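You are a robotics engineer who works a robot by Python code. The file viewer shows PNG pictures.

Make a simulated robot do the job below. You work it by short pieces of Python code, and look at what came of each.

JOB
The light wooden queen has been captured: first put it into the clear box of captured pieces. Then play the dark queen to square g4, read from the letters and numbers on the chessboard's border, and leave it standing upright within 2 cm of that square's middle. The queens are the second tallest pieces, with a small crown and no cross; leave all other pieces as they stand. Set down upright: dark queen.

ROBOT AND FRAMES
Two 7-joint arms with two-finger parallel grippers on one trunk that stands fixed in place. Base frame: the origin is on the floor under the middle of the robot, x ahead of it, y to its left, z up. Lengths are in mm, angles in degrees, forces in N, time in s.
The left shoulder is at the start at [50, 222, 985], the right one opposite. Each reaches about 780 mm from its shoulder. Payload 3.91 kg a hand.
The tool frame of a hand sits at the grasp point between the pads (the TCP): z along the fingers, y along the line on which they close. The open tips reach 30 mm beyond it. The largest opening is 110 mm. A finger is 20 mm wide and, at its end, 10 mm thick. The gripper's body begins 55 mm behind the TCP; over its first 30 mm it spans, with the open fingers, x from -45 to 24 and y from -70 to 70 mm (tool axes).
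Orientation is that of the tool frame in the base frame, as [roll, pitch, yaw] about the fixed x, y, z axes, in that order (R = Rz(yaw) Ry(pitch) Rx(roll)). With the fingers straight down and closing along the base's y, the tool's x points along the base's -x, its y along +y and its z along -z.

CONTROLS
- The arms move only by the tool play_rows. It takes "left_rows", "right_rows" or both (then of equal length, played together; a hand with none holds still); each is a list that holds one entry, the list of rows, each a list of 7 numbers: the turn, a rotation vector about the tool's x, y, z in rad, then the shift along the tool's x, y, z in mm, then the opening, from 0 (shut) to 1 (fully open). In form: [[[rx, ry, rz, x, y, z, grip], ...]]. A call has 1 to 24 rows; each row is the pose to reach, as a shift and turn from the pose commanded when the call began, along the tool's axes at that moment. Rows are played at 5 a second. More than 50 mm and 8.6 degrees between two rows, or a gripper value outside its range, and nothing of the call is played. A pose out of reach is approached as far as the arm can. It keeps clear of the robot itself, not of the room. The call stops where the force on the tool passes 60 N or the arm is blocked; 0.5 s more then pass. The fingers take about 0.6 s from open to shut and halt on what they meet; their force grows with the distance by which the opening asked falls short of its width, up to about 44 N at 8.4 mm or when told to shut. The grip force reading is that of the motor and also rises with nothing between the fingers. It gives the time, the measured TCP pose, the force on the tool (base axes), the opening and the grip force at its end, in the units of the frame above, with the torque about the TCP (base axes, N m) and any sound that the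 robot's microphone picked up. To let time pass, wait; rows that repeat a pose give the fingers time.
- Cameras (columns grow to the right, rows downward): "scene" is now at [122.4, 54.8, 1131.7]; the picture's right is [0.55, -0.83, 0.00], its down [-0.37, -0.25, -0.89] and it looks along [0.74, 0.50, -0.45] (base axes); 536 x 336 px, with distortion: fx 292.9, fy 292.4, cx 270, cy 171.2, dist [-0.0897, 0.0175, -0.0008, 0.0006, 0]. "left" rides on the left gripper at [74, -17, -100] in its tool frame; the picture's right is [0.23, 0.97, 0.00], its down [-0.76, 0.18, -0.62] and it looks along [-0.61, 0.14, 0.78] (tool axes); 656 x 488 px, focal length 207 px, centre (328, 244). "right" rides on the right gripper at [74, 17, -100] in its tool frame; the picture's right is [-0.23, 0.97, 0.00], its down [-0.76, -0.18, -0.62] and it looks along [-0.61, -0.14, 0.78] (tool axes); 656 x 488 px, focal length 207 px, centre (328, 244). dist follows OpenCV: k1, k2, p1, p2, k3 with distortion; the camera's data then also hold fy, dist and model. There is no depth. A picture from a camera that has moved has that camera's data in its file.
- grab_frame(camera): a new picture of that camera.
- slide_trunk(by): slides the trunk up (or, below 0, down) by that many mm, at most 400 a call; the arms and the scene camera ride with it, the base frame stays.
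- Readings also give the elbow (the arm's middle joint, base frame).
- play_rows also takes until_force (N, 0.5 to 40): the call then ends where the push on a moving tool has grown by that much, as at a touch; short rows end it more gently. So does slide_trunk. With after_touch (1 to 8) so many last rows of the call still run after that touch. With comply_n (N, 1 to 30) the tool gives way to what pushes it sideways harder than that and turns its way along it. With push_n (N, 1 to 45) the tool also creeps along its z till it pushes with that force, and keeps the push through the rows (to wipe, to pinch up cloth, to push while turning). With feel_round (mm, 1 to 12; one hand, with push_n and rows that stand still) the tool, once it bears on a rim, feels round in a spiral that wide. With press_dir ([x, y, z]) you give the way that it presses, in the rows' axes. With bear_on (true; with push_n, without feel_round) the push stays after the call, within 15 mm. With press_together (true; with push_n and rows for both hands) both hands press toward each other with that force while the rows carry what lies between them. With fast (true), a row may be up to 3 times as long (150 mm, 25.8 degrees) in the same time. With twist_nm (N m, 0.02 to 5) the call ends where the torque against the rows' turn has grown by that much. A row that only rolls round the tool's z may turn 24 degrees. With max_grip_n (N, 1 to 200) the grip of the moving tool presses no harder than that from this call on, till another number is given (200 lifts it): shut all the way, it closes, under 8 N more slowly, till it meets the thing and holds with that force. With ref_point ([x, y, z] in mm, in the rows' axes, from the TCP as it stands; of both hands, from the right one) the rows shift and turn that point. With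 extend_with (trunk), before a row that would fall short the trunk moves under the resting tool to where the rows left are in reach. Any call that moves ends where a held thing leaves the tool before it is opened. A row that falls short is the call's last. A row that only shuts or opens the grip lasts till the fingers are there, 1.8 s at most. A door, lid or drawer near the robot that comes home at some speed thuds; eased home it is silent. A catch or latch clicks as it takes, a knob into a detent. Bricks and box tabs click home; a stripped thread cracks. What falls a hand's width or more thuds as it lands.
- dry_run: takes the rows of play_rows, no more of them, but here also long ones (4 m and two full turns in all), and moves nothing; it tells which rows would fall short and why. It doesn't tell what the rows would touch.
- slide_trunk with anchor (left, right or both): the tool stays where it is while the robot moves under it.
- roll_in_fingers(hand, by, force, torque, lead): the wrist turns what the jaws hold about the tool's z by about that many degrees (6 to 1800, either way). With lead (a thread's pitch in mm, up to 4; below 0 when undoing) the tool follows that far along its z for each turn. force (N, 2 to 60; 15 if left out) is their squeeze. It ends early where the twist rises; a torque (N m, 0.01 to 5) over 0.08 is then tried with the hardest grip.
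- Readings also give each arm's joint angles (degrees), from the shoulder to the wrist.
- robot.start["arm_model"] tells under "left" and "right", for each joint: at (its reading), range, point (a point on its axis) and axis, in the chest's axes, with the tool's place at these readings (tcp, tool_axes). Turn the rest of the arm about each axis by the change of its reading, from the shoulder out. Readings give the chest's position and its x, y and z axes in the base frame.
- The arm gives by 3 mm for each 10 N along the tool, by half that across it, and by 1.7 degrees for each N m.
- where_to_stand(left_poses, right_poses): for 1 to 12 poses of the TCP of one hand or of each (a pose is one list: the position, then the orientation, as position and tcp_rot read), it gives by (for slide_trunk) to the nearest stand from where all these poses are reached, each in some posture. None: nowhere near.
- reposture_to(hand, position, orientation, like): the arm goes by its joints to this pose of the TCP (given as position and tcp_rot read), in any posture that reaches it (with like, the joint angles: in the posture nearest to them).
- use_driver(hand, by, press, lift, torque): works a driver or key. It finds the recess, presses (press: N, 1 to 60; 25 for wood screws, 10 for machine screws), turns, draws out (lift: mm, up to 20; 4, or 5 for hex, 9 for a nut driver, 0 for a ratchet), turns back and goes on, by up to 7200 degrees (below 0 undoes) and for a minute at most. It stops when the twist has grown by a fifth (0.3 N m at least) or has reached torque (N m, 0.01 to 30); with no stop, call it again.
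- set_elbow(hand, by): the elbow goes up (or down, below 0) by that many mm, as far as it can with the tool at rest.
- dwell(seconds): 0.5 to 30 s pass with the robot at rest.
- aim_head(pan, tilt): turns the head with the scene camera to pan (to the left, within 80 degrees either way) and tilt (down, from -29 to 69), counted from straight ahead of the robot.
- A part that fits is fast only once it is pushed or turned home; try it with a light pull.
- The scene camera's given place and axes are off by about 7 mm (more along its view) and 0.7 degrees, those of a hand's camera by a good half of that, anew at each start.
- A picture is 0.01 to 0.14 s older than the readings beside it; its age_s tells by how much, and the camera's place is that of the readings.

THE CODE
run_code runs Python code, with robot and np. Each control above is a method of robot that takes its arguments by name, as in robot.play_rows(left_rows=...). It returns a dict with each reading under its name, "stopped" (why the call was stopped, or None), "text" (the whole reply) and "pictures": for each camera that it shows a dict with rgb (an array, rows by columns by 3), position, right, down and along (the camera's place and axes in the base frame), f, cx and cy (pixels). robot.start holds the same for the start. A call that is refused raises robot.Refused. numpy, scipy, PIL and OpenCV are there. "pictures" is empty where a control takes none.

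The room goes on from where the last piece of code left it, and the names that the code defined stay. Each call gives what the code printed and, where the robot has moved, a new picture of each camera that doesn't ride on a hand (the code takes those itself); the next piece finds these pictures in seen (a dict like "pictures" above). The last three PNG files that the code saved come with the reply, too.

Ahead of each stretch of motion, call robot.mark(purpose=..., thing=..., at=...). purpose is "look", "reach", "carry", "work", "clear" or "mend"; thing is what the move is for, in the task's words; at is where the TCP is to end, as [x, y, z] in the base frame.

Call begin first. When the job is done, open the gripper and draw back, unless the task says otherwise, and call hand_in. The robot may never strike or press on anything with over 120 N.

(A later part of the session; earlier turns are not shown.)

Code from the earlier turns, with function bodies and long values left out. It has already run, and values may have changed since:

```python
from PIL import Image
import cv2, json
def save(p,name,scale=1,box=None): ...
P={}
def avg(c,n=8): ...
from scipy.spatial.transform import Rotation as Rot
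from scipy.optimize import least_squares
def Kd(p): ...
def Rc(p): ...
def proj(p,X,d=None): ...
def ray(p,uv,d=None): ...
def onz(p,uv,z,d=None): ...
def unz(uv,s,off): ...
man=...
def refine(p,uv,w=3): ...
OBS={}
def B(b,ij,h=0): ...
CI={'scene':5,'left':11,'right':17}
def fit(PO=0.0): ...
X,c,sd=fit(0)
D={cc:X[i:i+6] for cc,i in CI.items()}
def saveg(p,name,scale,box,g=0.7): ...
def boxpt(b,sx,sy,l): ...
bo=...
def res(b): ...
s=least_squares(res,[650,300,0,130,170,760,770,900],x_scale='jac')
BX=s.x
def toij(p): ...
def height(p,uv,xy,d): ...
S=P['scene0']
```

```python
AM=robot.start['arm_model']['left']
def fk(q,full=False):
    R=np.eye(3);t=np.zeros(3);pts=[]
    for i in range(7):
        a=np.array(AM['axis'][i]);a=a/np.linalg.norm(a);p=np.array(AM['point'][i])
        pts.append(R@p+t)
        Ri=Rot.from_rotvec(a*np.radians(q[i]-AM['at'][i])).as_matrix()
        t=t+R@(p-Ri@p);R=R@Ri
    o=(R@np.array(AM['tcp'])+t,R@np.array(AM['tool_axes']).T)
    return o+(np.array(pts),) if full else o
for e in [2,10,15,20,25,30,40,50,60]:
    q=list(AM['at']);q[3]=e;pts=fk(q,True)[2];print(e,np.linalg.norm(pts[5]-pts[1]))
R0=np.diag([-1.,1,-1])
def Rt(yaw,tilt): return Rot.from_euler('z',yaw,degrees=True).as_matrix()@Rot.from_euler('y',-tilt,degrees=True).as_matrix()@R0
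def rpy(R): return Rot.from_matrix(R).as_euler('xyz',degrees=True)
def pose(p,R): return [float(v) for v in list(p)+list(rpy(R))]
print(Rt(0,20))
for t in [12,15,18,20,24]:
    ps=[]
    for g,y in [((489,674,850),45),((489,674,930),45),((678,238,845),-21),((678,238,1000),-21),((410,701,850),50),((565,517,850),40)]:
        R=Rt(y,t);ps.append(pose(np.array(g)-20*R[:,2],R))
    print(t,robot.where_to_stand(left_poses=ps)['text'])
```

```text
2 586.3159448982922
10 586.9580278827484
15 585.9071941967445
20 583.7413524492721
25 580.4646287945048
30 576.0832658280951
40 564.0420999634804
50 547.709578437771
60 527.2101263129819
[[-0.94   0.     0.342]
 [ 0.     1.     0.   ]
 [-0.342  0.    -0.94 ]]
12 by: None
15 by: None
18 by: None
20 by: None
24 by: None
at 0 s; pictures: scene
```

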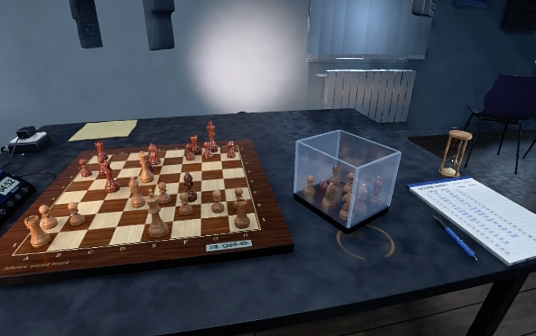

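```python
for g,y in [((489,674,850),45),((489,674,930),45),((678,238,845),-21),((678,238,845),0),((678,238,1000),-21),((410,701,850),50),((565,517,850),40)]:
    o=[]
    for t in [10,15,18,21,24,28,32,36,40]:
        R=Rt(y,t);p=np.array(g)-20*R[:,2];w=p-190*R[:,2]
        o.append((t,int(np.linalg.norm(w[:2]-[50,222])),robot.where_to_stand(left_poses=[pose(p,R)])['by']))
    print(g,y,o)
```

```text
(489, 674, 850) 45 [(10, 593, None), (15, 575, None), (18, 565, None), (21, 554, 100.0), (24, 544, 0.0), (28, 531, 0.0), (32, 518, 0.0), (36, 506, 0.0), (40, 495, 0.0)]
(489, 674, 930) 45 [(10, 593, None), (15, 575, None), (18, 565, None), (21, 554, 100.0), (24, 544, 100.0), (28, 531, 100.0), (32, 518, 100.0), (36, 506, 100.0), (40, 495, 100.0)]
(678, 238, 845) -21 [(10, 594, None), (15, 578, None), (18, 568, None), (21, 559, None), (24, 550, 0.0), (28, 538, 0.0), (32, 527, 0.0), (36, 516, 0.0), (40, 506, 0.0)]
(678, 238, 845) 0 [(10, 591, None), (15, 573, None), (18, 563, None), (21, 552, 0.0), (24, 542, 0.0), (28, 529, 0.0), (32, 516, 0.0), (36, 504, 0.0), (40, 493, 0.0)]
(678, 238, 1000) -21 [(10, 594, None), (15, 578, None), (18, 568, None), (21, 559, None), (24, 550, 200.0), (28, 538, 200.0), (32, 527, 200.0), (36, 516, 200.0), (40, 506, 200.0)]
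(410, 701, 850) 50 [(10, 562, None), (15, 544, 0.0), (18, 534, 0.0), (21, 524, 0.0), (24, 513, 0.0), (28, 500, 0.0), (32, 488, 0.0), (36, 475, 0.0), (40, 464, 0.0)]
(565, 517, 850) 40 [(10, 557, None), (15, 540, 0.0), (18, 529, 0.0), (21, 519, 0.0), (24, 509, 0.0), (28, 496, 0.0), (32, 484, 0.0), (36, 472, 0.0), (40, 461, 0.0)]
at 0 s; pictures: scene
```

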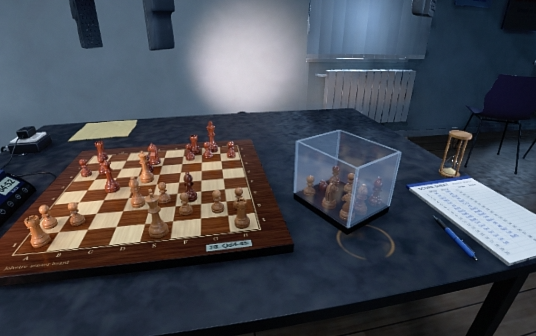

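```python
def cur(r): return np.array(r['left_position'],float),Rot.from_euler('xyz',r['left_tcp_rot'],degrees=True).as_matrix()
CMD=list(cur(robot.start))
def row(p,R,g,base=None):
    p0,Rr=base or CMD
    return [float(v) for v in np.r_[Rot.from_matrix(Rr.T@R).as_rotvec(),Rr.T@(np.array(p)-p0),g]]
for t in [15,18,21,24]:
    rows=[]
    for g,y in [((470,655,950),45),((489,674,850),45),((489,674,930),45),((600,450,950),15),((678,238,1000),-21),((678,238,845),-21)]:
        R=Rt(y,t);rows.append(row(np.array(g)-20*R[:,2],R,0.4))
    r=robot.dry_run(left_rows=[rows]);print(t,r['text'])
print(r.keys())
```

```text
15 left hand would fall short: row 3, 5, 6 (row 3: joint 1 at its end (1 is at the shoulder); short by 29.0 mm and 0.0 degrees; another posture of the arm reaches the last pose; with extend_with the robot looks for a place from which the rows are in reach)
18 left hand would fall short: row 5, 6 (row 5: joint 1, 2 at its end (1 is at the shoulder); short by 138.0 mm and 21.0 degrees; another posture of the arm reaches the last pose; with extend_with the robot looks for a place from which the rows are in reach)
21 left hand would fall short: row 5, 6 (row 5: joint 1, 2 at its end (1 is at the shoulder); short by 113.0 mm and 17.0 degrees; another posture of the arm reaches the last pose; with extend_with the robot looks for a place from which the rows are in reach)
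24 left hand would fall short: row 5, 6 (row 5: joint 1, 2 at its end (1 is at the shoulder); short by 90.0 mm and 14.0 degrees; another posture of the arm reaches the last pose; with extend_with the robot looks for a place from which the rows are in reach)
dict_keys(['stopped', 'text', 'left hand would fall short', 'pictures'])
at 0 s; pictures: scene
```

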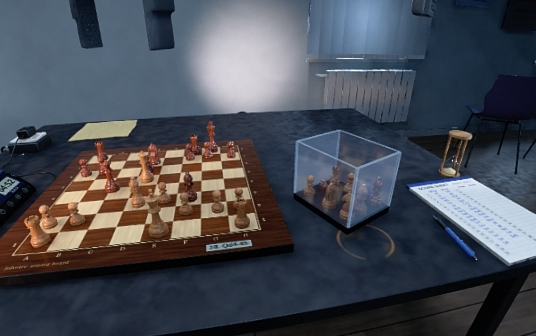

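```python
RG=np.array(AM['range'])
def ik(p,R,q0,chest=(0.8,-0.1,984.5),w=0.02,qref=None):
    p=np.array(p)-np.array(chest); qref=np.array(q0 if qref is None else qref,float)
    def f(q):
        a,b=fk(q); return np.r_[a-p,300*Rot.from_matrix(b.T@R).as_rotvec(),w*(q-qref)]
    s=least_squares(f,np.clip(q0,RG[:,0]+.1,RG[:,1]-.1),bounds=(RG[:,0],RG[:,1]))
    return s.x,np.linalg.norm(s.fun[:6])
rng=np.random.default_rng(0)
for cz in (985,1085):
  for g,y in [((470,655,950),45),((489,674,850),45),((678,238,1000),-21),((678,238,845),-21)]:
    R=Rt(y,19);p=np.array(g)-20*R[:,2]
    print(cz,g)
    for q3 in (-140,-110,-80,-50,-20):
        q,e=ik(p,R,[95,max(y,0)+10,q3,30,0,70,0],(0.8,0,cz),w=np.array([.001,.001,.05,.001,.001,.001,.001]))
        print('  ',q.round(0),round(e,2),(fk(q,True)[2][3]+[0,0,cz]).round(0))
```

```text
985 (470, 655, 950)
   [ 116.   46. -147.    2.  -49.   90.  172.] 41.69 [ 250.  429. 1063.]
   [ 124.   64. -110.   44.   85.  -90.   21.] 0.0 [ 176.  482. 1061.]
   [109.  65. -80.  44.  68. -96.  20.] 0.0 [ 186.  483. 1035.]
   [  95.   62.  -50.   44.   50. -103.   16.] 0.0 [ 202.  477. 1011.]
   [  86.   55.  -20.   44.   26. -108.    9.] 0.0 [228. 461. 990.]
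985 (489, 674, 850)
   [ 101.   48. -147.    2.  -37.   78.  172.] 36.78 [ 255.  437. 1007.]
   [ 109.   64. -110.   40.   91.  -76.   20.] 0.0 [ 190.  482. 1025.]
   [ 95.  65. -80.  40.  74. -82.  19.] 0.0 [ 193.  483. 1000.]
   [ 81.  62. -50.  40.  56. -88.  16.] 0.0 [203. 478. 975.]
   [ 73.  56. -20.  40.  34. -94.  10.] 0.0 [221. 464. 951.]
985 (678, 238, 1000)
   [ 114.    6. -139.    8.  -35.   89.  159.] 14.14 [ 328.  242. 1091.]
   [ 112.    7. -109.    8.  -64.   90.  160.] 14.13 [ 328.  242. 1091.]
   [110.   8. -80.   8. -93.  92. 161.] 14.13 [ 328.  242. 1091.]
   [108.   7. -50.   8.  57. -94. -20.] 14.2 [ 328.  242. 1091.]
   [107.   5. -20.   8.  27. -95. -22.] 14.2 [ 328.  242. 1091.]
985 (678, 238, 845)
   [ 110.   16. -140.   37.  -39.   63.  166.] 0.0 [ 327.  293. 1069.]
   [ 103.   21. -113.   37.  -65.   70.  172.] 0.03 [ 329.  312. 1042.]
   [ 93.  22. -80.  37.  85. -80.  -6.] 0.0 [ 333.  316. 1002.]
   [ 102.   21. -111.   37.  -68.   71.  172.] 0.67 [ 329.  312. 1039.]
   [ 102.   21. -109.   36.  -69.   72.  172.] 1.08 [ 330.  312. 1036.]
1085 (470, 655, 950)
   [ 102.   48. -147.    2.  -38.   81.  172.] 51.91 [ 255.  438. 1110.]
   [ 113.   72. -110.   55.   86.  -78.   28.] 0.0 [ 154.  499. 1121.]
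   [ 93.  72. -80.  55.  75. -84.  27.] 0.0 [ 158.  500. 1095.]
   [ 75.  70. -50.  55.  62. -90.  24.] 0.0 [ 167.  496. 1067.]
   [ 62.  62. -20.  55.  44. -98.  18.] 0.0 [ 187.  482. 1034.]
1085 (489, 674, 850)
   [ 107.   61. -140.   41.  116.  -56.   19.] 0.0 [ 201.  478. 1115.]
   [  94.   65. -110.   41.   96.  -63.   22.] 0.0 [ 191.  485. 1089.]
   [ 80.  66. -80.  41.  80. -69.  21.] 0.0 [ 188.  486. 1064.]
   [ 66.  63. -50.  41.  63. -76.  19.] 0.0 [ 190.  481. 1037.]
   [ 57.  57. -20.  41.  42. -82.  14.] 0.0 [ 202.  467. 1008.]
1085 (678, 238, 1000)
   [ 113.   14. -140.   30.  -36.   72.  164.] 0.0 [ 326.  280. 1184.]
   [ 106.   18. -110.   30.  -66.   78.  169.] 0.0 [ 329.  296. 1160.]
   [ 99.  19. -80.  30.  86. -85.  -9.] 0.0 [ 334.  298. 1133.]
   [  92.   15.  -50.   30. -122.   92.  168.] 0.0 [ 340.  287. 1108.]
   [  88.    9.  -20.   30. -151.   98.  163.] 0.0 [ 345.  264. 1091.]
1085 (678, 238, 845)
   [ 100.   17. -140.   38.  -40.   53.  166.] 0.0 [ 337.  295. 1121.]
   [  92.   22. -110.   38.  109.  -61.   -7.] 0.0 [ 333.  316. 1089.]
   [  94.   21. -115.   38.  -66.   60.  172.] 0.34 [ 334.  313. 1095.]
   [  93.   21. -114.   38.  -67.   60.  172.] 0.67 [ 334.  313. 1093.]
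   [ 68.  11. -20.  38.  29. -86. -17.] 0.0 [329. 272. 993.]
at 0 s; pictures: none, as the robot has not moved
```

```python
L=P['left0']; p0,Rr=cur(robot.start)
for uv in [(250,515),(1030,630),(80,665),(1143,772),(95,685),(1150,790),(0,740),(1300,975),(460,345),(483,352),(825,428),(850,432),(803,470),(160,538),(215,490)]:
    c,v=ray(L,unz(uv,2,(0,0)));c=Rr.T@(c-p0);v=Rr.T@v
    print(uv,'z=-55',c+v*(-55-c[2])/v[2],'x=24',c+v*(24-c[0])/v[0],'z=30',c+v*(30-c[2])/v[2])
def touv(p):
    th=BX[2];d=np.array(p[:2])-BX[:2];return np.array([d@[np.cos(th),np.sin(th)],d@[-np.sin(th),np.cos(th)]])
def fromuv(u,v):
    th=BX[2];return BX[:2]+u*np.array([np.cos(th),np.sin(th)])+v*np.array([-np.sin(th),np.cos(th)])
# queen profile from scene picture
LQ=np.array([489,674,X[2]])
for n,a,b in [('base',(660,520),(825,505)),('collar',(650,335),(748,318)),('crown',(638,245),(735,232))]:
    A=height(S,unz(a,12,(85,135)),LQ,D['scene']);Bq=height(S,unz(b,12,(85,135)),LQ,D['scene']);print(n,np.linalg.norm(A-Bq),(A+Bq)/2-LQ)
saveg(P['right0'],'a.png',14,(375,205,450,285))
```

```text
(250, 515) z=-55 [ 19.889 -67.105 -55.   ] x=24 [ 24.    -63.317 -58.467] z=30 [ -80.908 -159.975   30.   ]
(1030, 630) z=-55 [ 21.096  68.282 -55.   ] x=24 [ 24.     63.554 -57.505] z=30 [-77.44  228.717  30.   ]
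(80, 665) z=-55 [ -36.663 -118.805  -55.   ] x=24 [ 24.    -63.134 -79.958] z=30 [-243.267 -308.407   30.   ]
(1143, 772) z=-55 [-35.596 160.89  -55.   ] x=24 [ 24.     63.692 -79.758] z=30 [-240.205  494.595   30.   ]
(95, 685) z=-55 [ -46.226 -120.974  -55.   ] x=24 [ 24.    -60.394 -81.589] z=30 [-270.722 -314.633   30.   ]
(1150, 790) z=-55 [-48.565 178.809 -55.   ] x=24 [ 24.     62.377 -81.95 ] z=30 [-277.437  546.038   30.   ]
(0, 740) z=-55 [ -88.723 -165.345  -55.   ] x=24 [ 24.    -62.756 -86.517] z=30 [-392.729 -442.02    30.   ]
(1300, 975) z=-55 [-908.075 1573.494  -55.   ] x=24 [ 24.     63.167 -98.128] z=30 [-2745.075  4550.157    30.   ]
(460, 345) z=-55 [ 53.288 -35.105 -55.   ] x=24 [ 24.    -60.337   9.99 ] z=30 [ 14.982 -68.105  30.   ]
(483, 352) z=-55 [ 53.058 -32.658 -55.   ] x=24 [ 24.    -53.979   8.764] z=30 [ 14.322 -61.08   30.   ]
(825, 428) z=-55 [ 52.849   8.944 -55.   ] x=24 [24.    45.375  7.668] z=30 [13.72  58.358 30.   ]
(850, 432) z=-55 [ 53.037  12.292 -55.   ] x=24 [24.    53.989  8.653] z=30 [14.262 67.973 30.   ]
(803, 470) z=-55 [ 46.207   9.121 -55.   ] x=24 [ 24.     30.549 -18.388] z=30 [-5.349 58.869 30.   ]
(160, 538) z=-55 [ 11.293 -82.609 -55.   ] x=24 [ 24.    -69.358 -64.241] z=30 [-105.587 -204.489   30.   ]
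(215, 490) z=-55 [ 24.055 -70.162 -55.   ] x=24 [ 24.    -70.22  -54.949] z=30 [ -68.945 -168.752   30.   ]
base 33.23888329487498 [-0.109 -0.378  5.78 ]
collar 19.421528740433036 [-0.968  0.417 49.168]
crown 18.877972082976896 [-0.107 -0.081 68.684]
at 0 s; pictures: a.png
```

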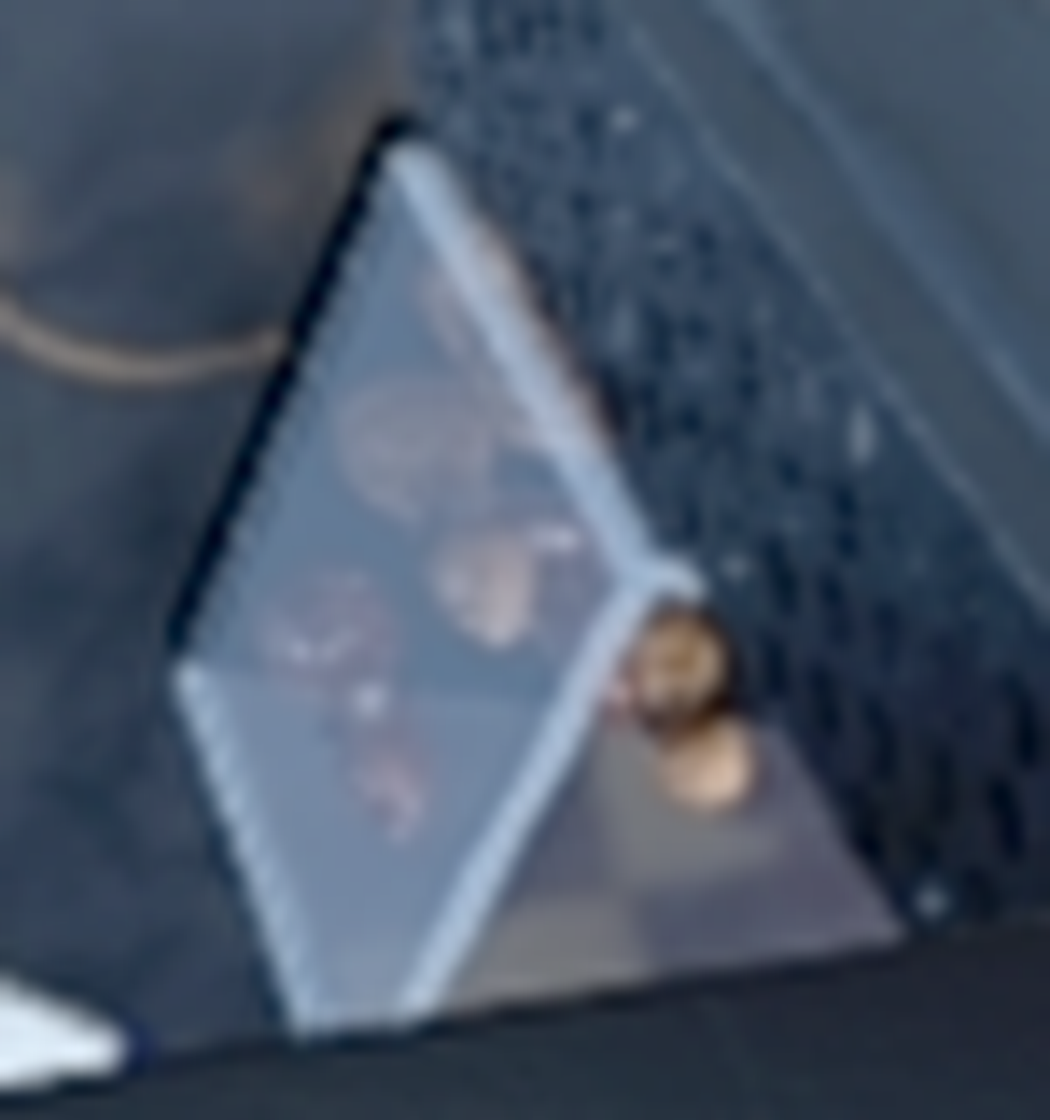

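```python
T=20
Rg=Rt(42,T)
G=LQ+[0,0,68.5]
pg=G-20*Rg[:,2]
pre=pg-85*Rg[:,2]
print(pg,pre)
for q3 in (-50,-65,-80):
    q,e=ik(pre,Rg,[100,64,q3,44,68,-96,20],w=np.array([.001,.001,.05,.001,.001,.001,.001]));print(q,e)
    q0=np.array(AM['at'])
    for s in np.linspace(0,1,9):
        a,b,pts=fk(q0+(q-q0)*s,True);print('  ',(a+[0,0,985]).round(0),b[:,2].round(2),(pts[3]+[0,0,985]).round(0))
```

```text
[483.917 669.423 869.552] [462.312 649.97  949.426]
[ 89.587  65.958 -50.005  49.837  55.494 -99.913  16.24 ] 3.712332250670442e-06
   [ 298.  341. 1137.] [ 0.  0. -1.] [  52.  427. 1202.]
   [ 295.  430. 1141.] [ 0.19 -0.04 -0.98] [  22.  459. 1165.]
   [ 288.  513. 1121.] [ 0.31 -0.05 -0.95] [   7.  485. 1120.]
   [ 288.  581. 1081.] [ 0.38 -0.06 -0.92] [   9.  504. 1075.]
   [ 301.  628. 1030.] [ 0.4  -0.05 -0.92] [  27.  516. 1033.]
   [330. 654. 981.] [ 0.38 -0.04 -0.92] [  58.  520. 1002.]
   [370. 662. 946.] [ 0.34  0.   -0.94] [ 99. 517. 984.]
   [416. 659. 934.] [ 0.29  0.09 -0.95] [143. 506. 982.]
   [462. 650. 950.] [ 0.25  0.23 -0.94] [185. 488. 997.]
[ 97.312  67.889 -65.001  49.837  63.601 -96.718  18.138] 4.2274952031956776e-06
   [ 298.  341. 1137.] [ 0.  0. -1.] [  52.  427. 1202.]
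   [ 293.  432. 1139.] [ 0.18 -0.05 -0.98] [  19.  458. 1165.]
   [ 285.  515. 1115.] [ 0.31 -0.08 -0.95] [   2.  484. 1120.]
   [ 285.  581. 1070.] [ 0.37 -0.1  -0.92] [   4.  503. 1074.]
   [ 301.  625. 1016.] [ 0.39 -0.1  -0.92] [  21.  515. 1033.]
   [331. 648. 966.] [ 0.37 -0.09 -0.92] [  53.  520. 1003.]
   [373. 655. 933.] [ 0.33 -0.04 -0.94] [ 94. 517. 988.]
   [419. 653. 926.] [ 0.29  0.06 -0.96] [137. 508. 990.]
   [462. 650. 950.] [ 0.25  0.23 -0.94] [ 177.  491. 1010.]
[105.746  68.869 -79.998  49.836  70.823 -93.618  19.445] 5.050008141439739e-06
   [ 298.  341. 1137.] [ 0.  0. -1.] [  52.  427. 1202.]
   [ 291.  434. 1137.] [ 0.18 -0.07 -0.98] [  16.  458. 1164.]
   [ 282.  518. 1108.] [ 0.3  -0.11 -0.95] [  -2.  484. 1118.]
   [ 283.  582. 1058.] [ 0.37 -0.14 -0.92] [  -2.  503. 1071.]
   [ 301.  622. 1001.] [ 0.39 -0.15 -0.91] [  17.  515. 1030.]
   [335. 641. 950.] [ 0.36 -0.14 -0.92] [  50.  520. 1002.]
   [378. 646. 920.] [ 0.32 -0.08 -0.94] [ 91. 518. 990.]
   [423. 646. 918.] [ 0.28  0.04 -0.96] [134. 508. 998.]
   [462. 650. 950.] [ 0.25  0.23 -0.94] [ 170.  493. 1023.]
at 0 s; pictures: none, as the robot has not moved
```

```python
q,e=ik(pre,Rg,[100,64,-60,44,68,-96,20],w=np.array([.001,.001,.05,.001,.001,.001,.001]))
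robot.mark(purpose='reach',thing='light wooden queen',at=[float(v) for v in pg])
r=robot.reposture_to(hand='left',position=[float(v) for v in pre],orientation=[float(v) for v in rpy(Rg)],like=[float(v) for v in q])
print(r['text']); CMD=[pre.copy(),Rg.copy()]
P['left1']=avg('left');saveg(P['left1'],'a.png',2,None,0.8);saveg(P['left1'],'b.png',6,(230,90,470,300),0.8)
```

```text
t: 3.5
left_position: [463.0, 650.8, 950.4]
left_tcp_rot: [-180.0, 20.2, -138.0]
left_force: [0.2, -0.5, 0.3]
left_ft_torque: [0.0, -0.04, 0.0]
left_grip_width: 110.0
left_gripper_force: 0.0
left_joint angles: [91.0, 66.5, -53.3, 50.1, 57.4, -99.0, 16.9]
left_elbow: [184.5, 488.3, 999.2]
right_position: [339.2, 27.8, 1161.2]
right_tcp_rot: [179.9, 0.0, -179.9]
right_force: [-0.6, 0.2, 0.3]
right_ft_torque: [-0.05, -0.03, 0.0]
right_grip_width: 110.0
right_gripper_force: 0.1
right_joint angles: [141.2, 0.6, -89.2, 58.6, -43.7, 114.8, -110.9]
right_elbow: [234.0, -204.8, 1218.0]
trunk travel left (down, up): [-227.0, 256.0]
chest position: [0.8, -0.1, 984.8]
chest axes: [[1.0, -0.0001, 0.0001], [0.0001, 1.0, 0.0], [-0.0001, 0.0, 1.0]]
head pan, tilt: [33.6, 26.6]
at 4 s; pictures: scene, a.png, b.png
```

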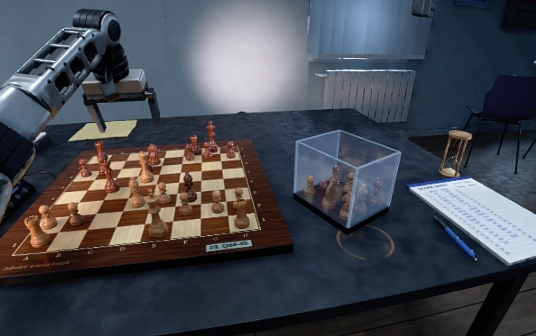

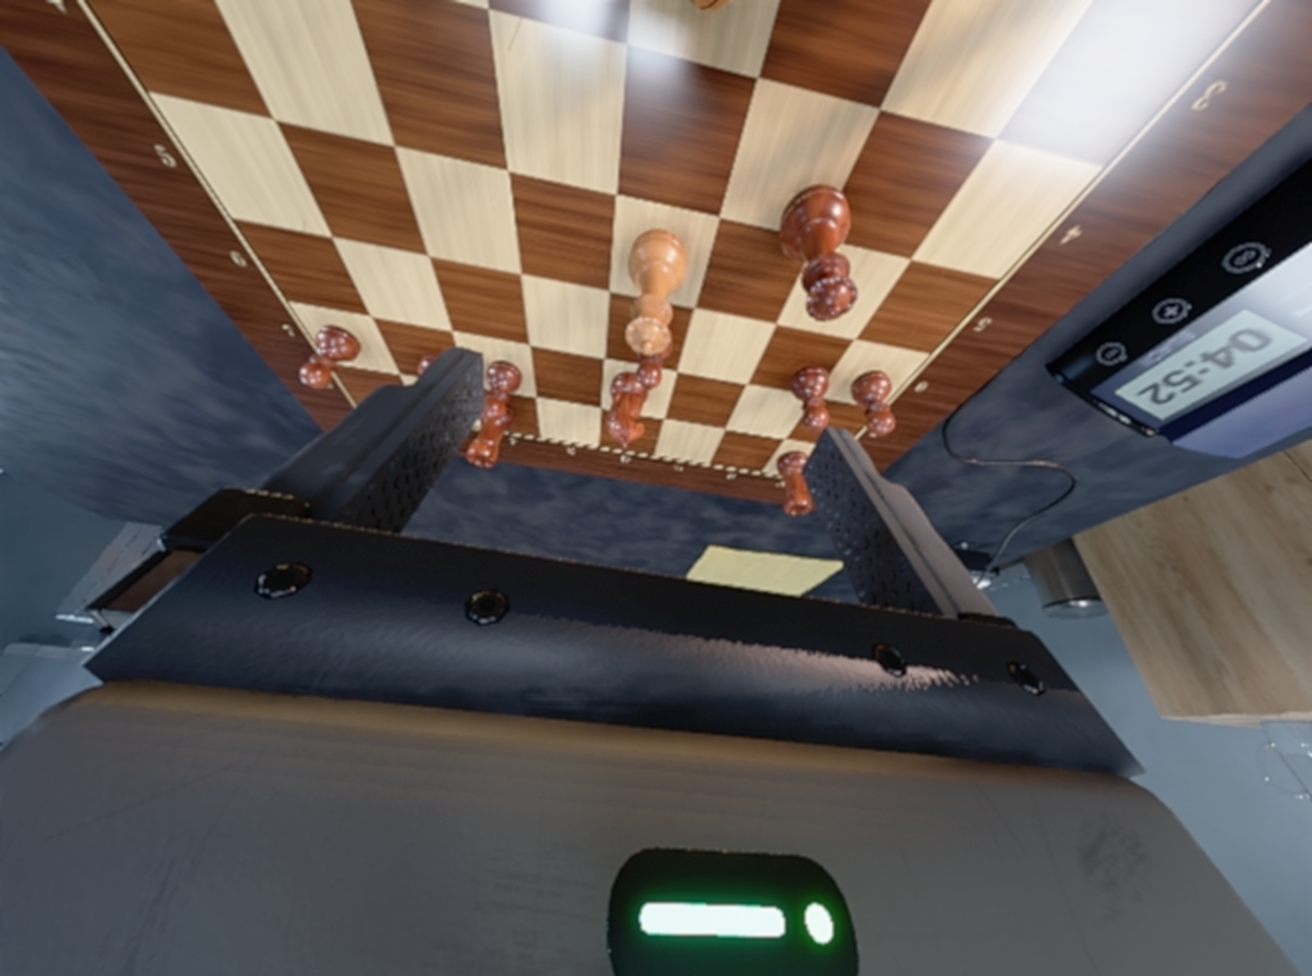

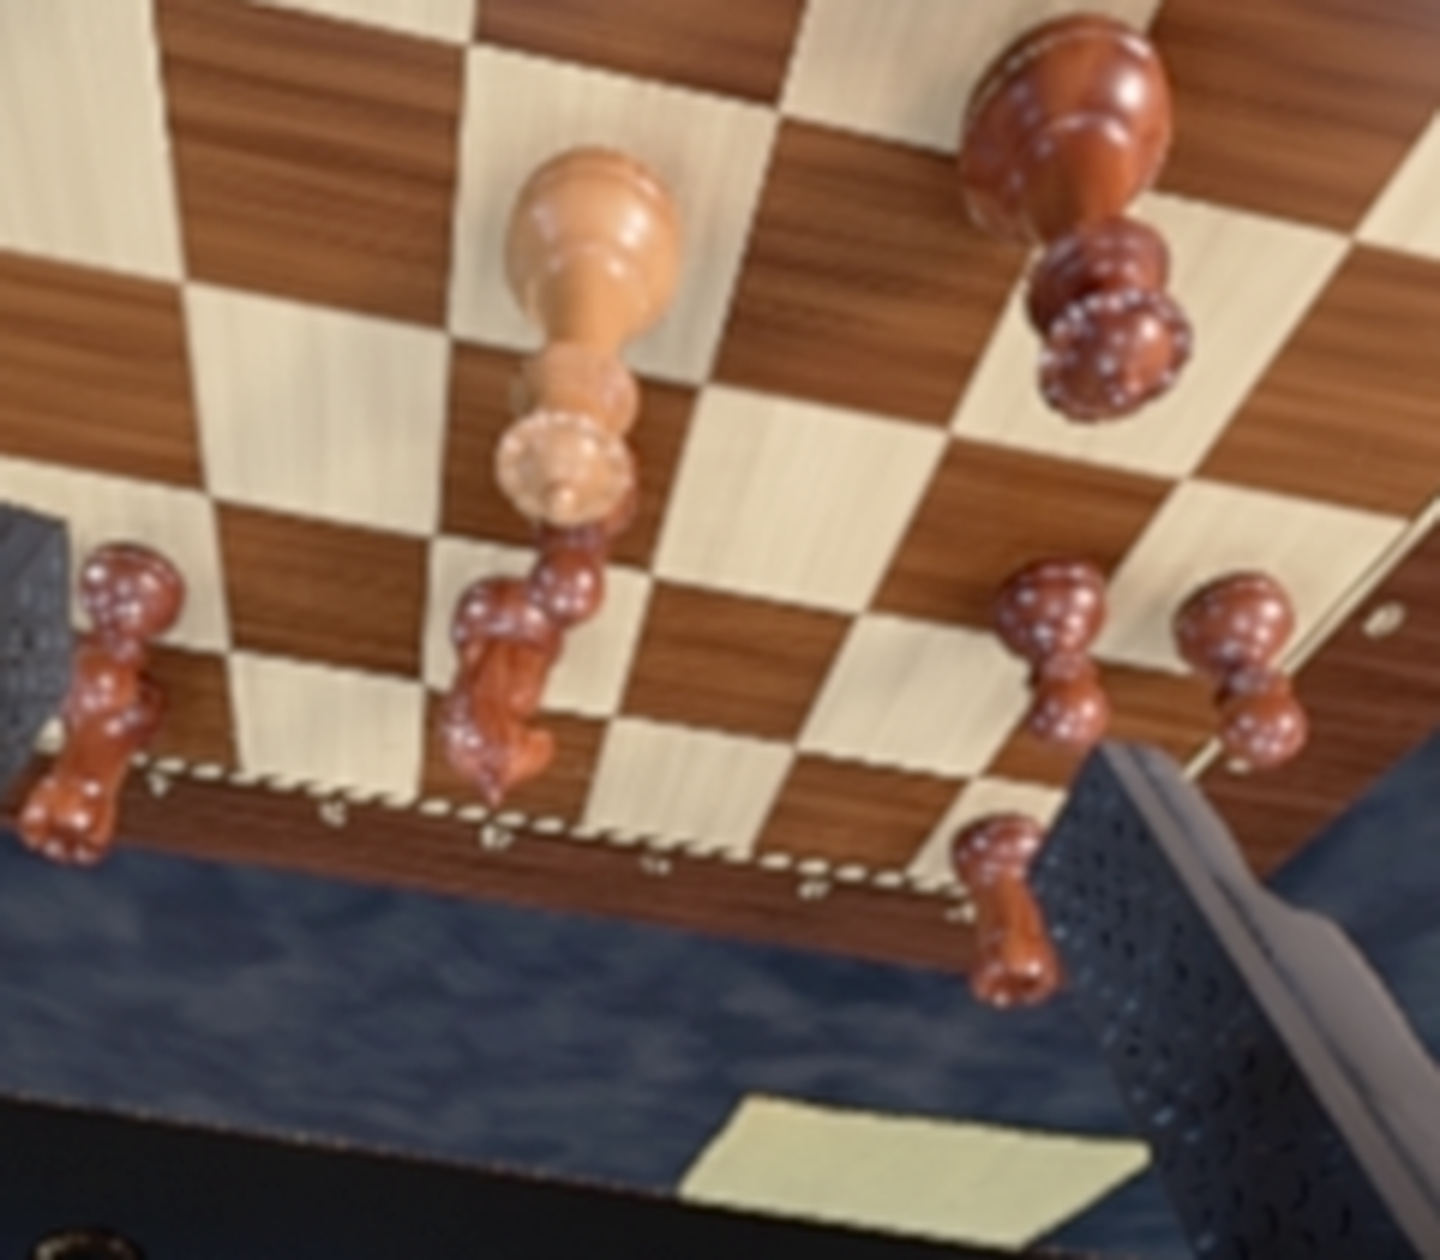

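```python
m={(3,3):(758,77),(2,3):(881,107),(3,4):(720,217),(4,4):(616,194),(5,4):(508,170),(6,4):(394,146),(7,4):(275,120),(1,4):(911,259),(7,5):(333,236),(6,5):(429,256),(5,5):(522,274),(4,5):(610,292),(3,5):(695,308),(2,5):(777,324),(1,5):(855,340),(2,6):(748,384),(3,6):(677,371),(4,6):(604,359),(5,6):(531,345),(6,6):(453,331),(7,6):(374,318),(2,7):(725,429),(3,7):(664,419),(4,7):(601,408),(5,7):(537,398)}
def addobs(k,m,s,off=(0,0)):
    ij=np.array(list(m.keys()),float); uv=np.array([unz(v,s,off) for v in m.values()])
    r=refine(P[k],uv); ok=np.linalg.norm(r-uv,axis=1)<1.2; print(ok.sum(),len(ok))
    OBS[k]=(ij[ok],r[ok],k.rstrip('0123456789'))
addobs('left1',m,2)
for PO in (0.5,0):
    X,c,sd=fit(PO); print(PO,c,X[:5],np.degrees(X[3]),sd[:5]); 
    for cc,i in CI.items(): print(cc,X[i:i+3],np.degrees(X[i+3:i+6]),sd[i:i+3])
D={cc:X[i:i+6] for cc,i in CI.items()}
def tri(l):
    A=np.zeros((3,3));b=np.zeros(3);rs=[]
    for k,uv in l:
        c,v=ray(P[k],uv,D[k.rstrip('0123456789')]);M=np.eye(3)-np.outer(v,v);A+=M;b+=M@c;rs.append((M,c))
    p=np.linalg.solve(A,b);return p,[round(np.linalg.norm(M@(p-c)),1) for M,c in rs]
L1=P['left1']
b=onz(L1,unz((594,247),6,(230,90)),X[2]+6,D['left']);print('LQ base',b,toij(b))
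t=height(L1,unz((565,468),6,(230,90)),b,D['left']);print(t,toij(t))
t=tri([('left1',unz((565,468),6,(230,90))),('scene0',unz((687,239),12,(85,135)))]);print(t,toij(t[0]))
b=onz(L1,unz((1066,130),6,(230,90)),X[2]+6,D['left']);print('DQ base',b,toij(b))
t=height(L1,unz((1116,356),6,(230,90)),b,D['left']);print(t,toij(t))
t=tri([('left1',unz((1116,356),6,(230,90))),('left0',unz((1060,1015),5,(260,25))),('scene0',unz((252,348),12,(85,135)))]);print(t,toij(t[0]))
P['scene1']=avg('scene')
def overlay(k,name,scale,box,lines,g=0.8):
    p=P[k];im=(255*(p['rgb']/255.)**g).astype(np.uint8)
    im=np.array(Image.fromarray(im).crop(box).resize(((box[2]-box[0])*scale,(box[3]-box[1])*scale),Image.LANCZOS))
    for l in lines:
        uv=(proj(p,l,D[k.rstrip('0123456789')])+0.5-box[:2])*scale
        cv2.polylines(im,[uv.round().astype(np.int32)],False,(0,255,0),1,cv2.LINE_AA)
    Image.fromarray(im).save(name)
def fingers(r):
    p,R=cur(r);w=r['left_grip_width']/2
    return [np.array([[10,s*w,-30],[10,s*w,30],[10,s*(w+10),30],[-10,s*(w+10),30],[-10,s*w,30],[10,s*w,30],[-10,s*w,30],[-10,s*w,-30]])@R.T+p for s in(-1,1)]
def circ(c,r): a=np.linspace(0,2*np.pi,40);return np.array(c)+r*np.c_[np.cos(a),np.sin(a),0*a]
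overlay('left1','a.png',6,(210,120,450,300),fingers(r))
overlay('scene1','b.png',10,(70,70,180,190),fingers(r),0.6)
```

```text
24 25
0.5 4191.098534615368 [ 794.953 1080.985  411.523   -0.506   99.023] -28.98312556961982 [32.308 24.304 28.98   0.011  2.834]
scene [307.717  -1.281 206.507] [  0.141 -14.068  -7.433] [30.257  4.303 24.08 ]
left [-108.963 -637.913 1216.371] [ -17.406 -111.928  111.345] [ 8.504 17.482 64.816]
right [ -0.149 349.065 251.165] [ -0.187   9.867 -12.17 ] [ 2.207 30.935 29.257]
0 18.408324340339497 [494.041 636.126 773.853  -0.783  55.246] -44.886364955882414 [1.042 1.694 2.641 0.002 0.143]
scene [2.652 3.562 7.336] [-0.05   0.155 -0.334] [1.806 2.397 2.088]
left [-0.1    1.716  9.241] [-0.229 -0.05  -0.004] [1.206 1.741 2.057]
right [-1.265  0.237 -0.377] [-0.075 -0.018  0.049] [1.843 1.789 2.035]
LQ base [494.095 674.215 779.853] [3.514 4.489 6.   ]
[494.034 674.272 844.295] [ 3.513  4.489 70.443]
(array([493.962, 674.146, 844.495]), [np.float64(0.0), np.float64(0.0)]) [ 3.513  4.487 70.642]
DQ base [413.832 702.244 779.853] [2.127 3.823 6.   ]
[414.353 702.192 843.434] [ 2.134  3.829 69.581]
(array([414.053, 701.91 , 843.033]), [np.float64(0.6), np.float64(1.1), np.float64(0.6)]) [ 2.134  3.822 69.181]
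at 4 s; pictures: a.png, b.png
```

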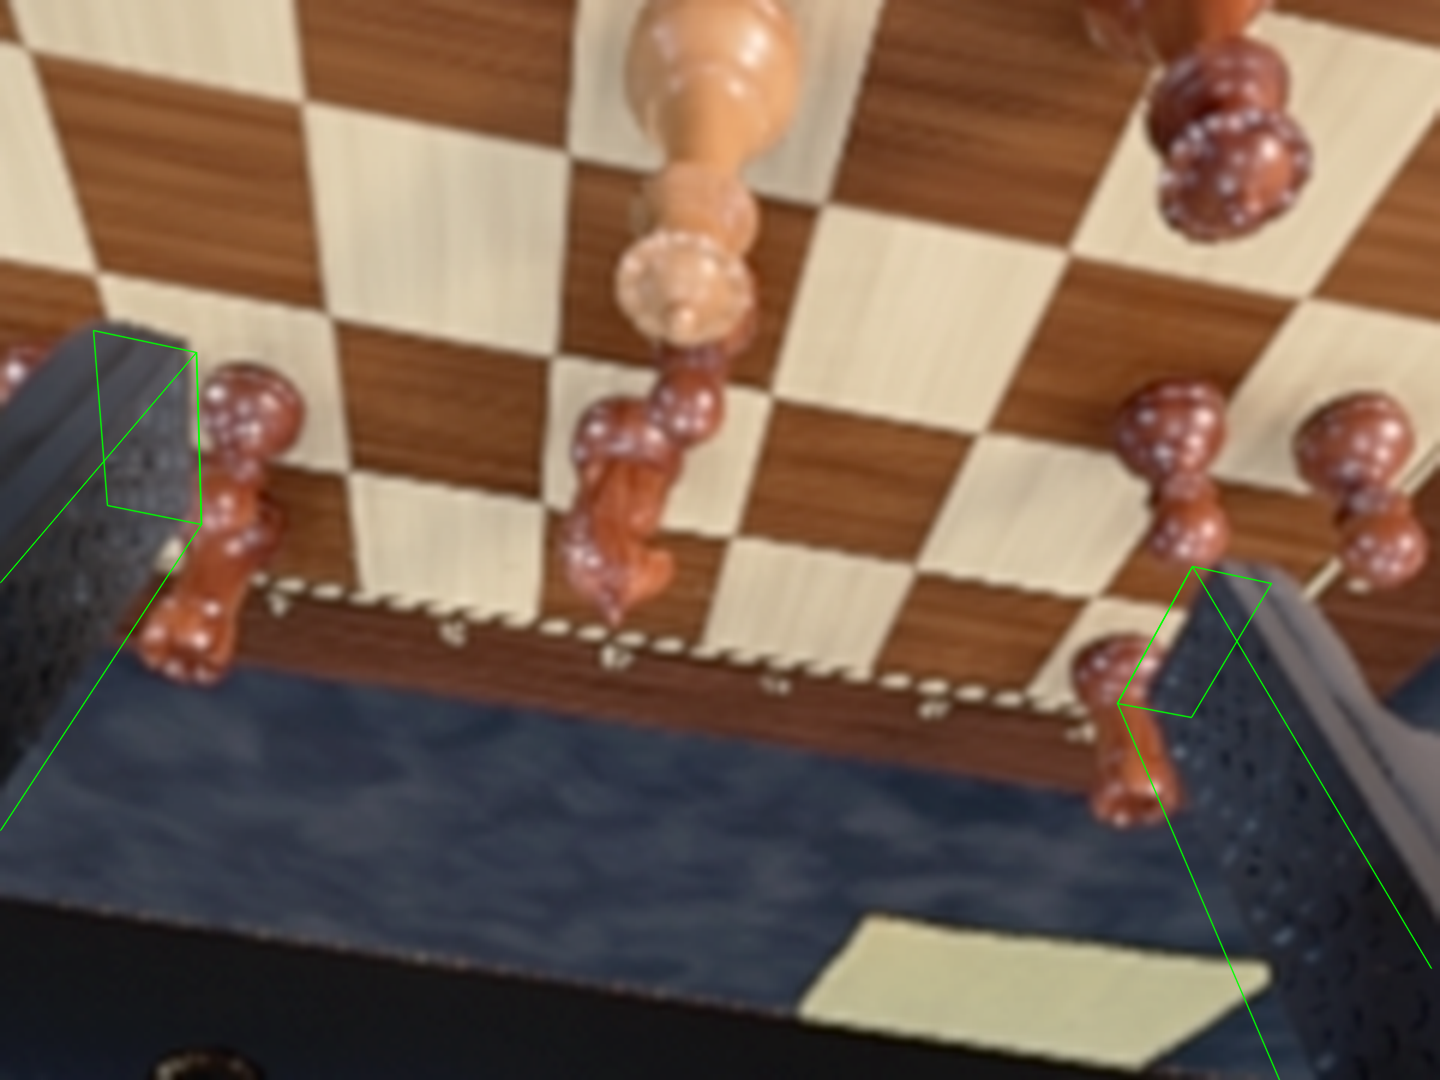

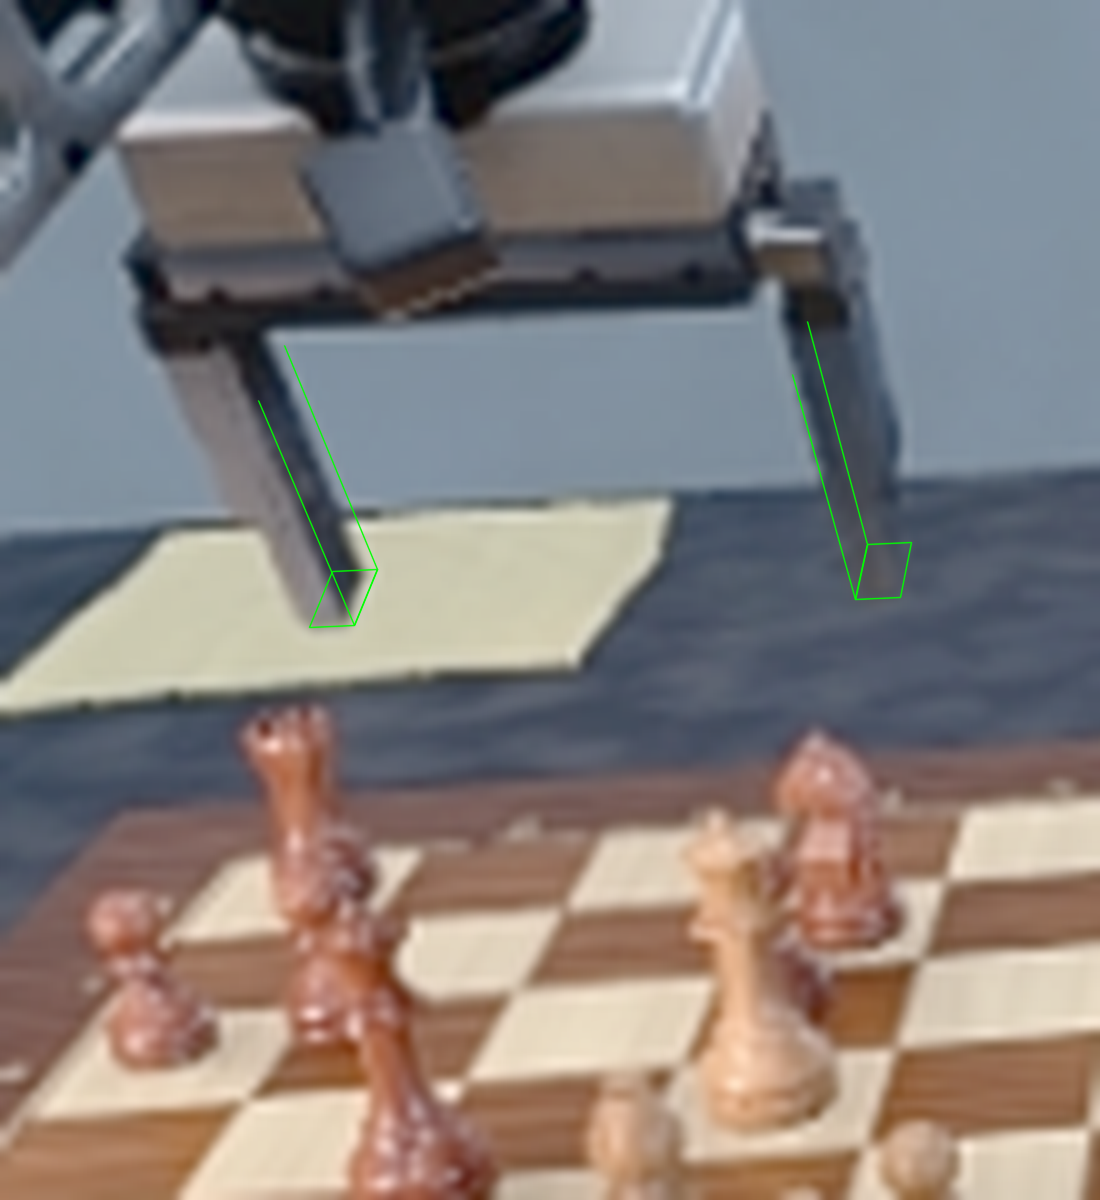

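```python
R1=r; p1,Rr1=cur(r)
FO=[('left1',(10,-1,30),unz((186,340),6,(210,120))),('left1',(-10,-1,30),unz((190,520),6,(210,120))),('left1',(10,1,30),unz((1215,565),6,(210,120))),('left1',(-10,1,30),unz((1150,690),6,(210,120))),
('scene1',(10,1,30),unz((350,628),10,(70,70))),('scene1',(-10,1,30),unz((366,577),10,(70,70))),('scene1',(10,-1,30),unz((853,598),10,(70,70)))]
def fit2(PO=0,ff=1e-4):
    def pr(x,k,Y):
        c=k.rstrip('0123456789');p=dict(P[k]);
        if c=='left': p['f']=p['f']*(1+x[25])
        return proj(p,Y,x[CI[c]:CI[c]+6])
    def res(x):
        o=[]
        for k,(ij,uv,c) in OBS.items(): o.append(((pr(x,k,B(x,ij))-uv-PO)/0.3).ravel())
        for k,(a,s,z),uv in FO: o.append((pr(x,k,p1+Rr1@[a,s*(55+x[23]),z+x[24]])[0]-uv-PO)/1.0)
        o.append([x[23]/1,x[24]/1,x[25]/ff])
        for c,i in CI.items():
            f=1 if c=='scene' else 0.6
            o.append(x[i:i+3]/(np.array([4,4,9])*f)); o.append(x[i+3:i+6]/np.radians(0.45*f))
        return np.concatenate(o)
    s=least_squares(res,np.r_[X[:23],0,0,0],x_scale='jac',loss='soft_l1')
    return s.x,s.cost,np.sqrt(np.diag(np.linalg.inv(s.jac.T@s.jac))),s.fun
for PO,ff in [(0.5,1e-4),(0,0.02),(0,1e-4)]:
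    x,c,sd,fun=fit2(PO,ff);print(PO,ff,c,x[:5],sd[:5],x[23:]);print(fun[-35:-21])
    for cc,i in CI.items(): print('  ',cc,x[i:i+3],np.degrees(x[i+3:i+6]),sd[i:i+3])
X=x;D={cc:X[i:i+6] for cc,i in CI.items()}
b=onz(L1,unz((594,247),6,(230,90)),X[2]+6,D['left']);print('LQ base',b,toij(b))
t=tri([('left1',unz((565,468),6,(230,90))),('scene0',unz((687,239),12,(85,135)))]);print(t,toij(t[0]));LQc=t[0]
t=tri([('left1',unz((1116,356),6,(230,90))),('left0',unz((1060,1015),5,(260,25))),('scene0',unz((252,348),12,(85,135)))]);print(t,toij(t[0]));DQc=t[0]
def queen(c): return [circ([c[0],c[1],X[2]+h],rr) for h,rr in [(0,16.5),(7,16.5),(49.5,10),(70,9.7),(77.5,2)]]
overlay('left1','a.png',10,(300,85,440,190),queen(LQc)+queen(DQc))
overlay('scene1','b.png',16,(95,145,165,200),queen(LQc)+queen(DQc),0.6)
```

```text
0.5 0.0001 19.456860966363216 [494.96  636.454 774.215  -0.783  55.239] [0.816 1.045 1.543 0.002 0.117] [ 1.548 -0.177 -0.   ]
[ 0.049  0.249  0.243 -0.801  0.089 -0.332 -1.931  1.771 -0.528 -0.06   0.128 -0.56   0.628  0.294]
   scene [2.798 2.935 8.561] [ 0.055  0.058 -0.325] [1.575 1.608 1.558]
   left [-1.44   2.214 10.064] [-0.13  -0.026  0.022] [0.435 0.767 1.347]
   right [-1.618  0.451  0.803] [0.01  0.008 0.057] [1.34  1.583 1.971]
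0 0.02 21.77321291503405 [495.2   636.412 773.751  -0.783  55.347] [0.939 1.131 1.722 0.002 0.143] [ 1.703 -0.091 -0.   ]
[ 0.017  0.292  0.26  -0.826 -0.021 -0.263 -1.976  1.757 -0.678 -0.092 -0.024 -0.584  0.553  0.273]
   scene [3.886 3.086 7.206] [-0.046  0.13  -0.342] [1.638 1.66  1.621]
   left [-1.224  2.254  9.643] [-0.255  0.024  0.021] [0.444 0.791 1.723]
   right [-1.915  1.151 -0.366] [-0.106 -0.005  0.053] [1.422 1.683 1.983]
0 0.0001 21.77973502327409 [495.151 636.368 773.836  -0.783  55.337] [0.837 1.066 1.556 0.002 0.117] [ 1.732 -0.097 -0.   ]
[ 0.02   0.305  0.259 -0.831 -0.029 -0.253 -1.976  1.755 -0.682 -0.077 -0.028 -0.57   0.578  0.286]
   scene [3.867 3.044 7.242] [-0.046  0.128 -0.342] [1.63  1.617 1.589]
   left [-1.228  2.272  9.524] [-0.254  0.026  0.021] [0.443 0.776 1.374]
   right [-1.869  1.147 -0.367] [-0.106 -0.004  0.052] [1.361 1.682 1.983]
LQ base [495.233 674.502 779.836] [3.515 4.49  6.   ]
(array([495.064, 674.364, 844.646]), [np.float64(0.0), np.float64(0.0)]) [ 3.515  4.486 70.811]
(array([415.031, 702.174, 843.133]), [np.float64(0.6), np.float64(1.1), np.float64(0.6)]) [ 2.135  3.822 69.297]
at 4 s; pictures: a.png, b.png
```

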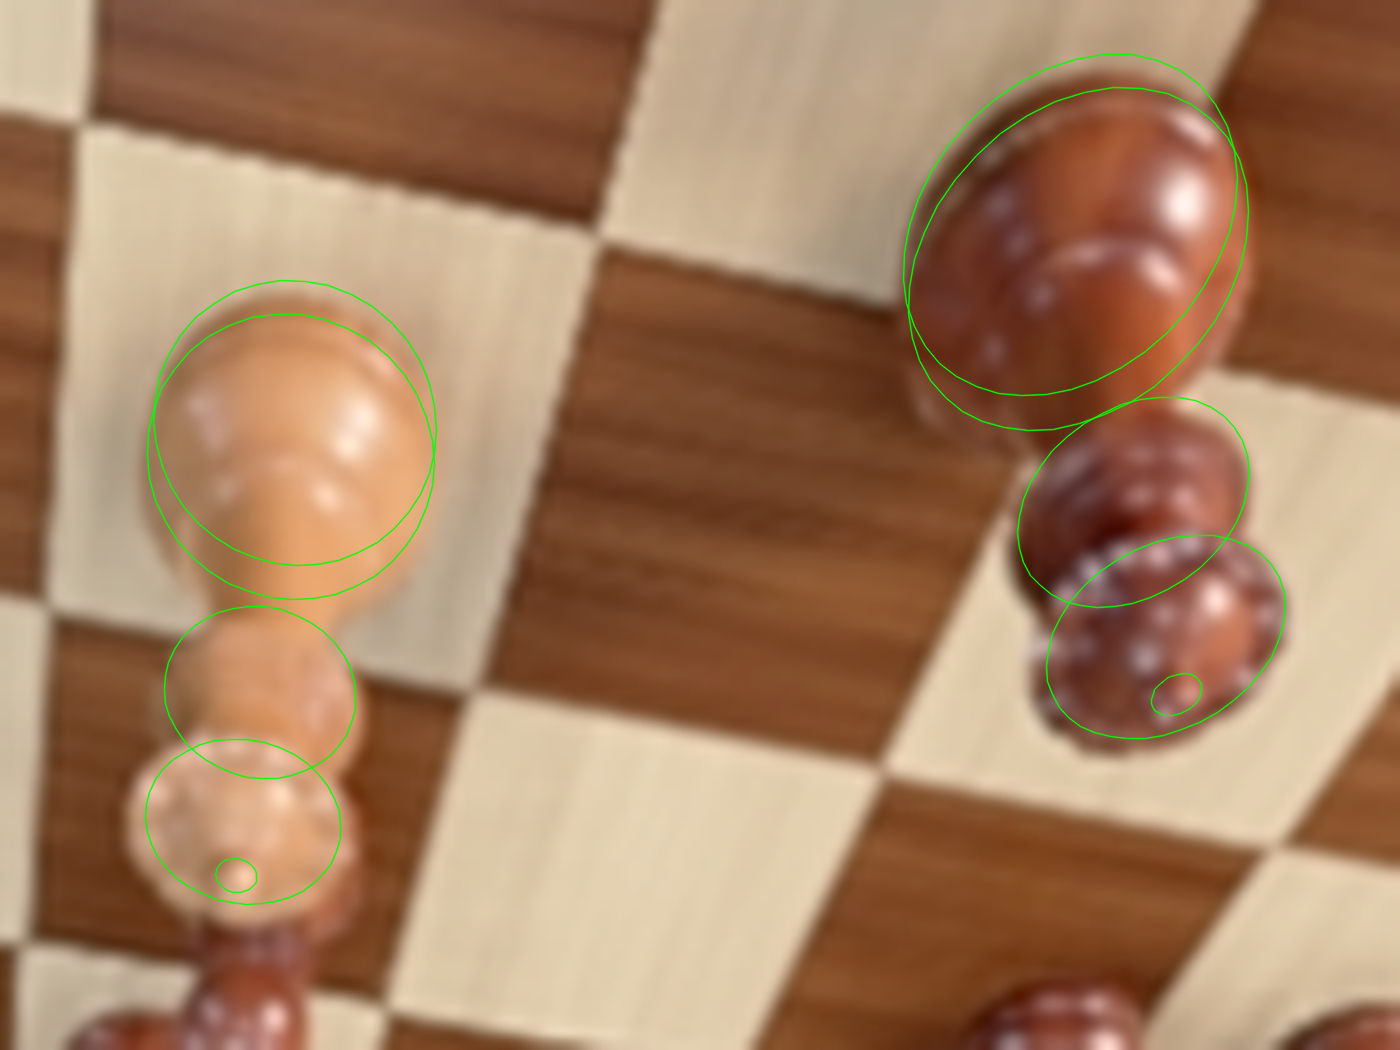

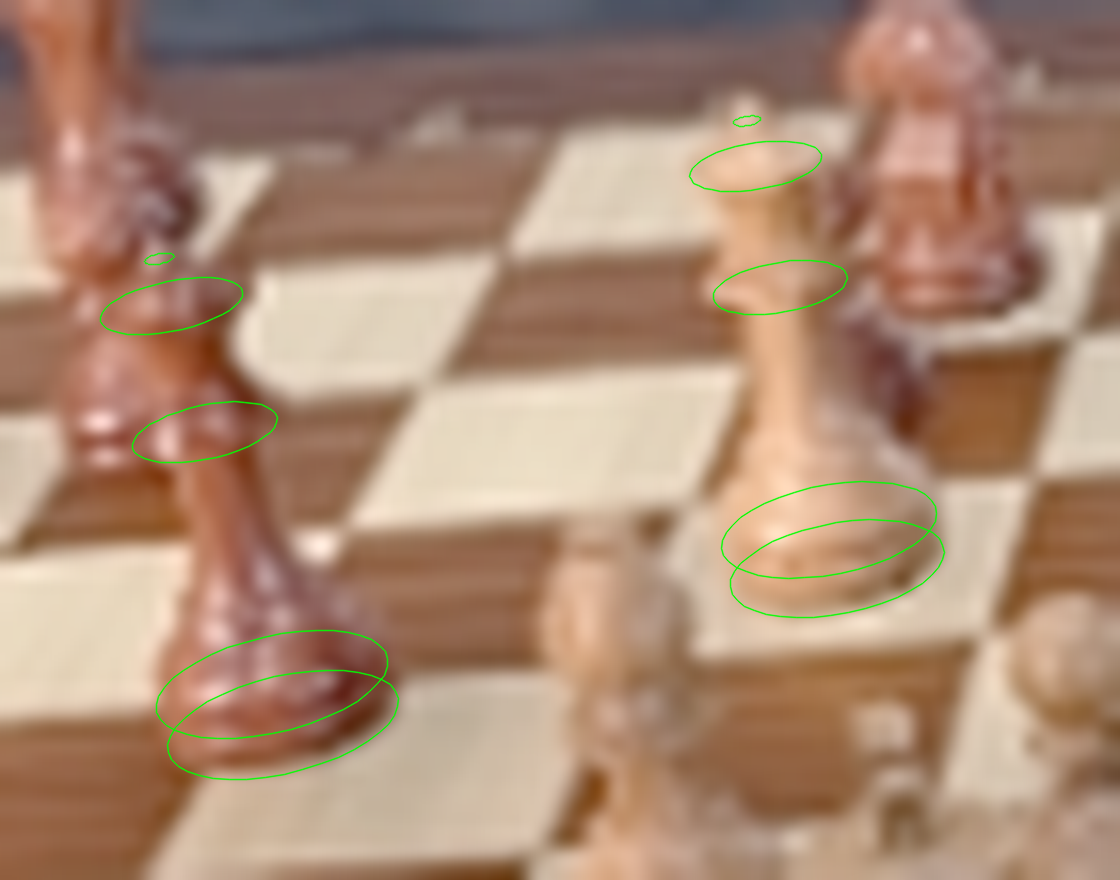

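```python
def res(b):
    return np.concatenate([proj(P[k],boxpt(b,*c),D[k.rstrip('0123456789')])[0]-unz(uv,s,off) for k,s,off,l in bo for c,uv in l])
s=least_squares(res,BX,x_scale='jac');BX=s.x;print(BX,np.degrees(BX[2]),s.fun)
LQ=np.array([496.,675.3,X[2]]);DQ=np.array([415.7,703.5,X[2]])
for T in (20,22,24):
    R=Rt(-21,T);G=np.r_[fromuv(-5,-5),BX[6]+69];p=G-R@[1,0,21]
    w=p-190*R[:,2]
    print(T,np.linalg.norm(w[:2]-[50.8,222]),[(touv(p+R@c).round(0),round((p+R@c)[2]-BX[7])) for c in ([24,-64,-58],[24,64,-58],[24,0,-98])])
```

```text
[694.051 235.725  -0.367 139.893 169.448 753.821 768.488 900.978] -21.012522310271677 [ 0.191  0.005  0.527 -0.073 -0.015 -0.161  0.026 -0.069 -0.678 -0.34  -0.518  0.246 -0.188 -0.625 -0.22   0.119 -0.35   0.085 -0.229 -0.056  0.275
 -0.549  0.09  -0.219  0.077  0.393 -0.651  0.904  0.2    0.763 -1.709 -0.368 -0.593 -0.177  0.239 -0.562]
20 571.4541529818398 [(array([-54., -69.]), 3), (array([-54.,  59.]), 3), (array([-67.,  -5.]), 40)]
22 565.2008913710501 [(array([-56., -69.]), 1), (array([-56.,  59.]), 1), (array([-71.,  -5.]), 38)]
24 559.0486462482443 [(array([-58., -69.]), -1), (array([-58.,  59.]), -1), (array([-74.,  -5.]), 36)]
at 4 s; pictures: none, as the robot has not moved
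```

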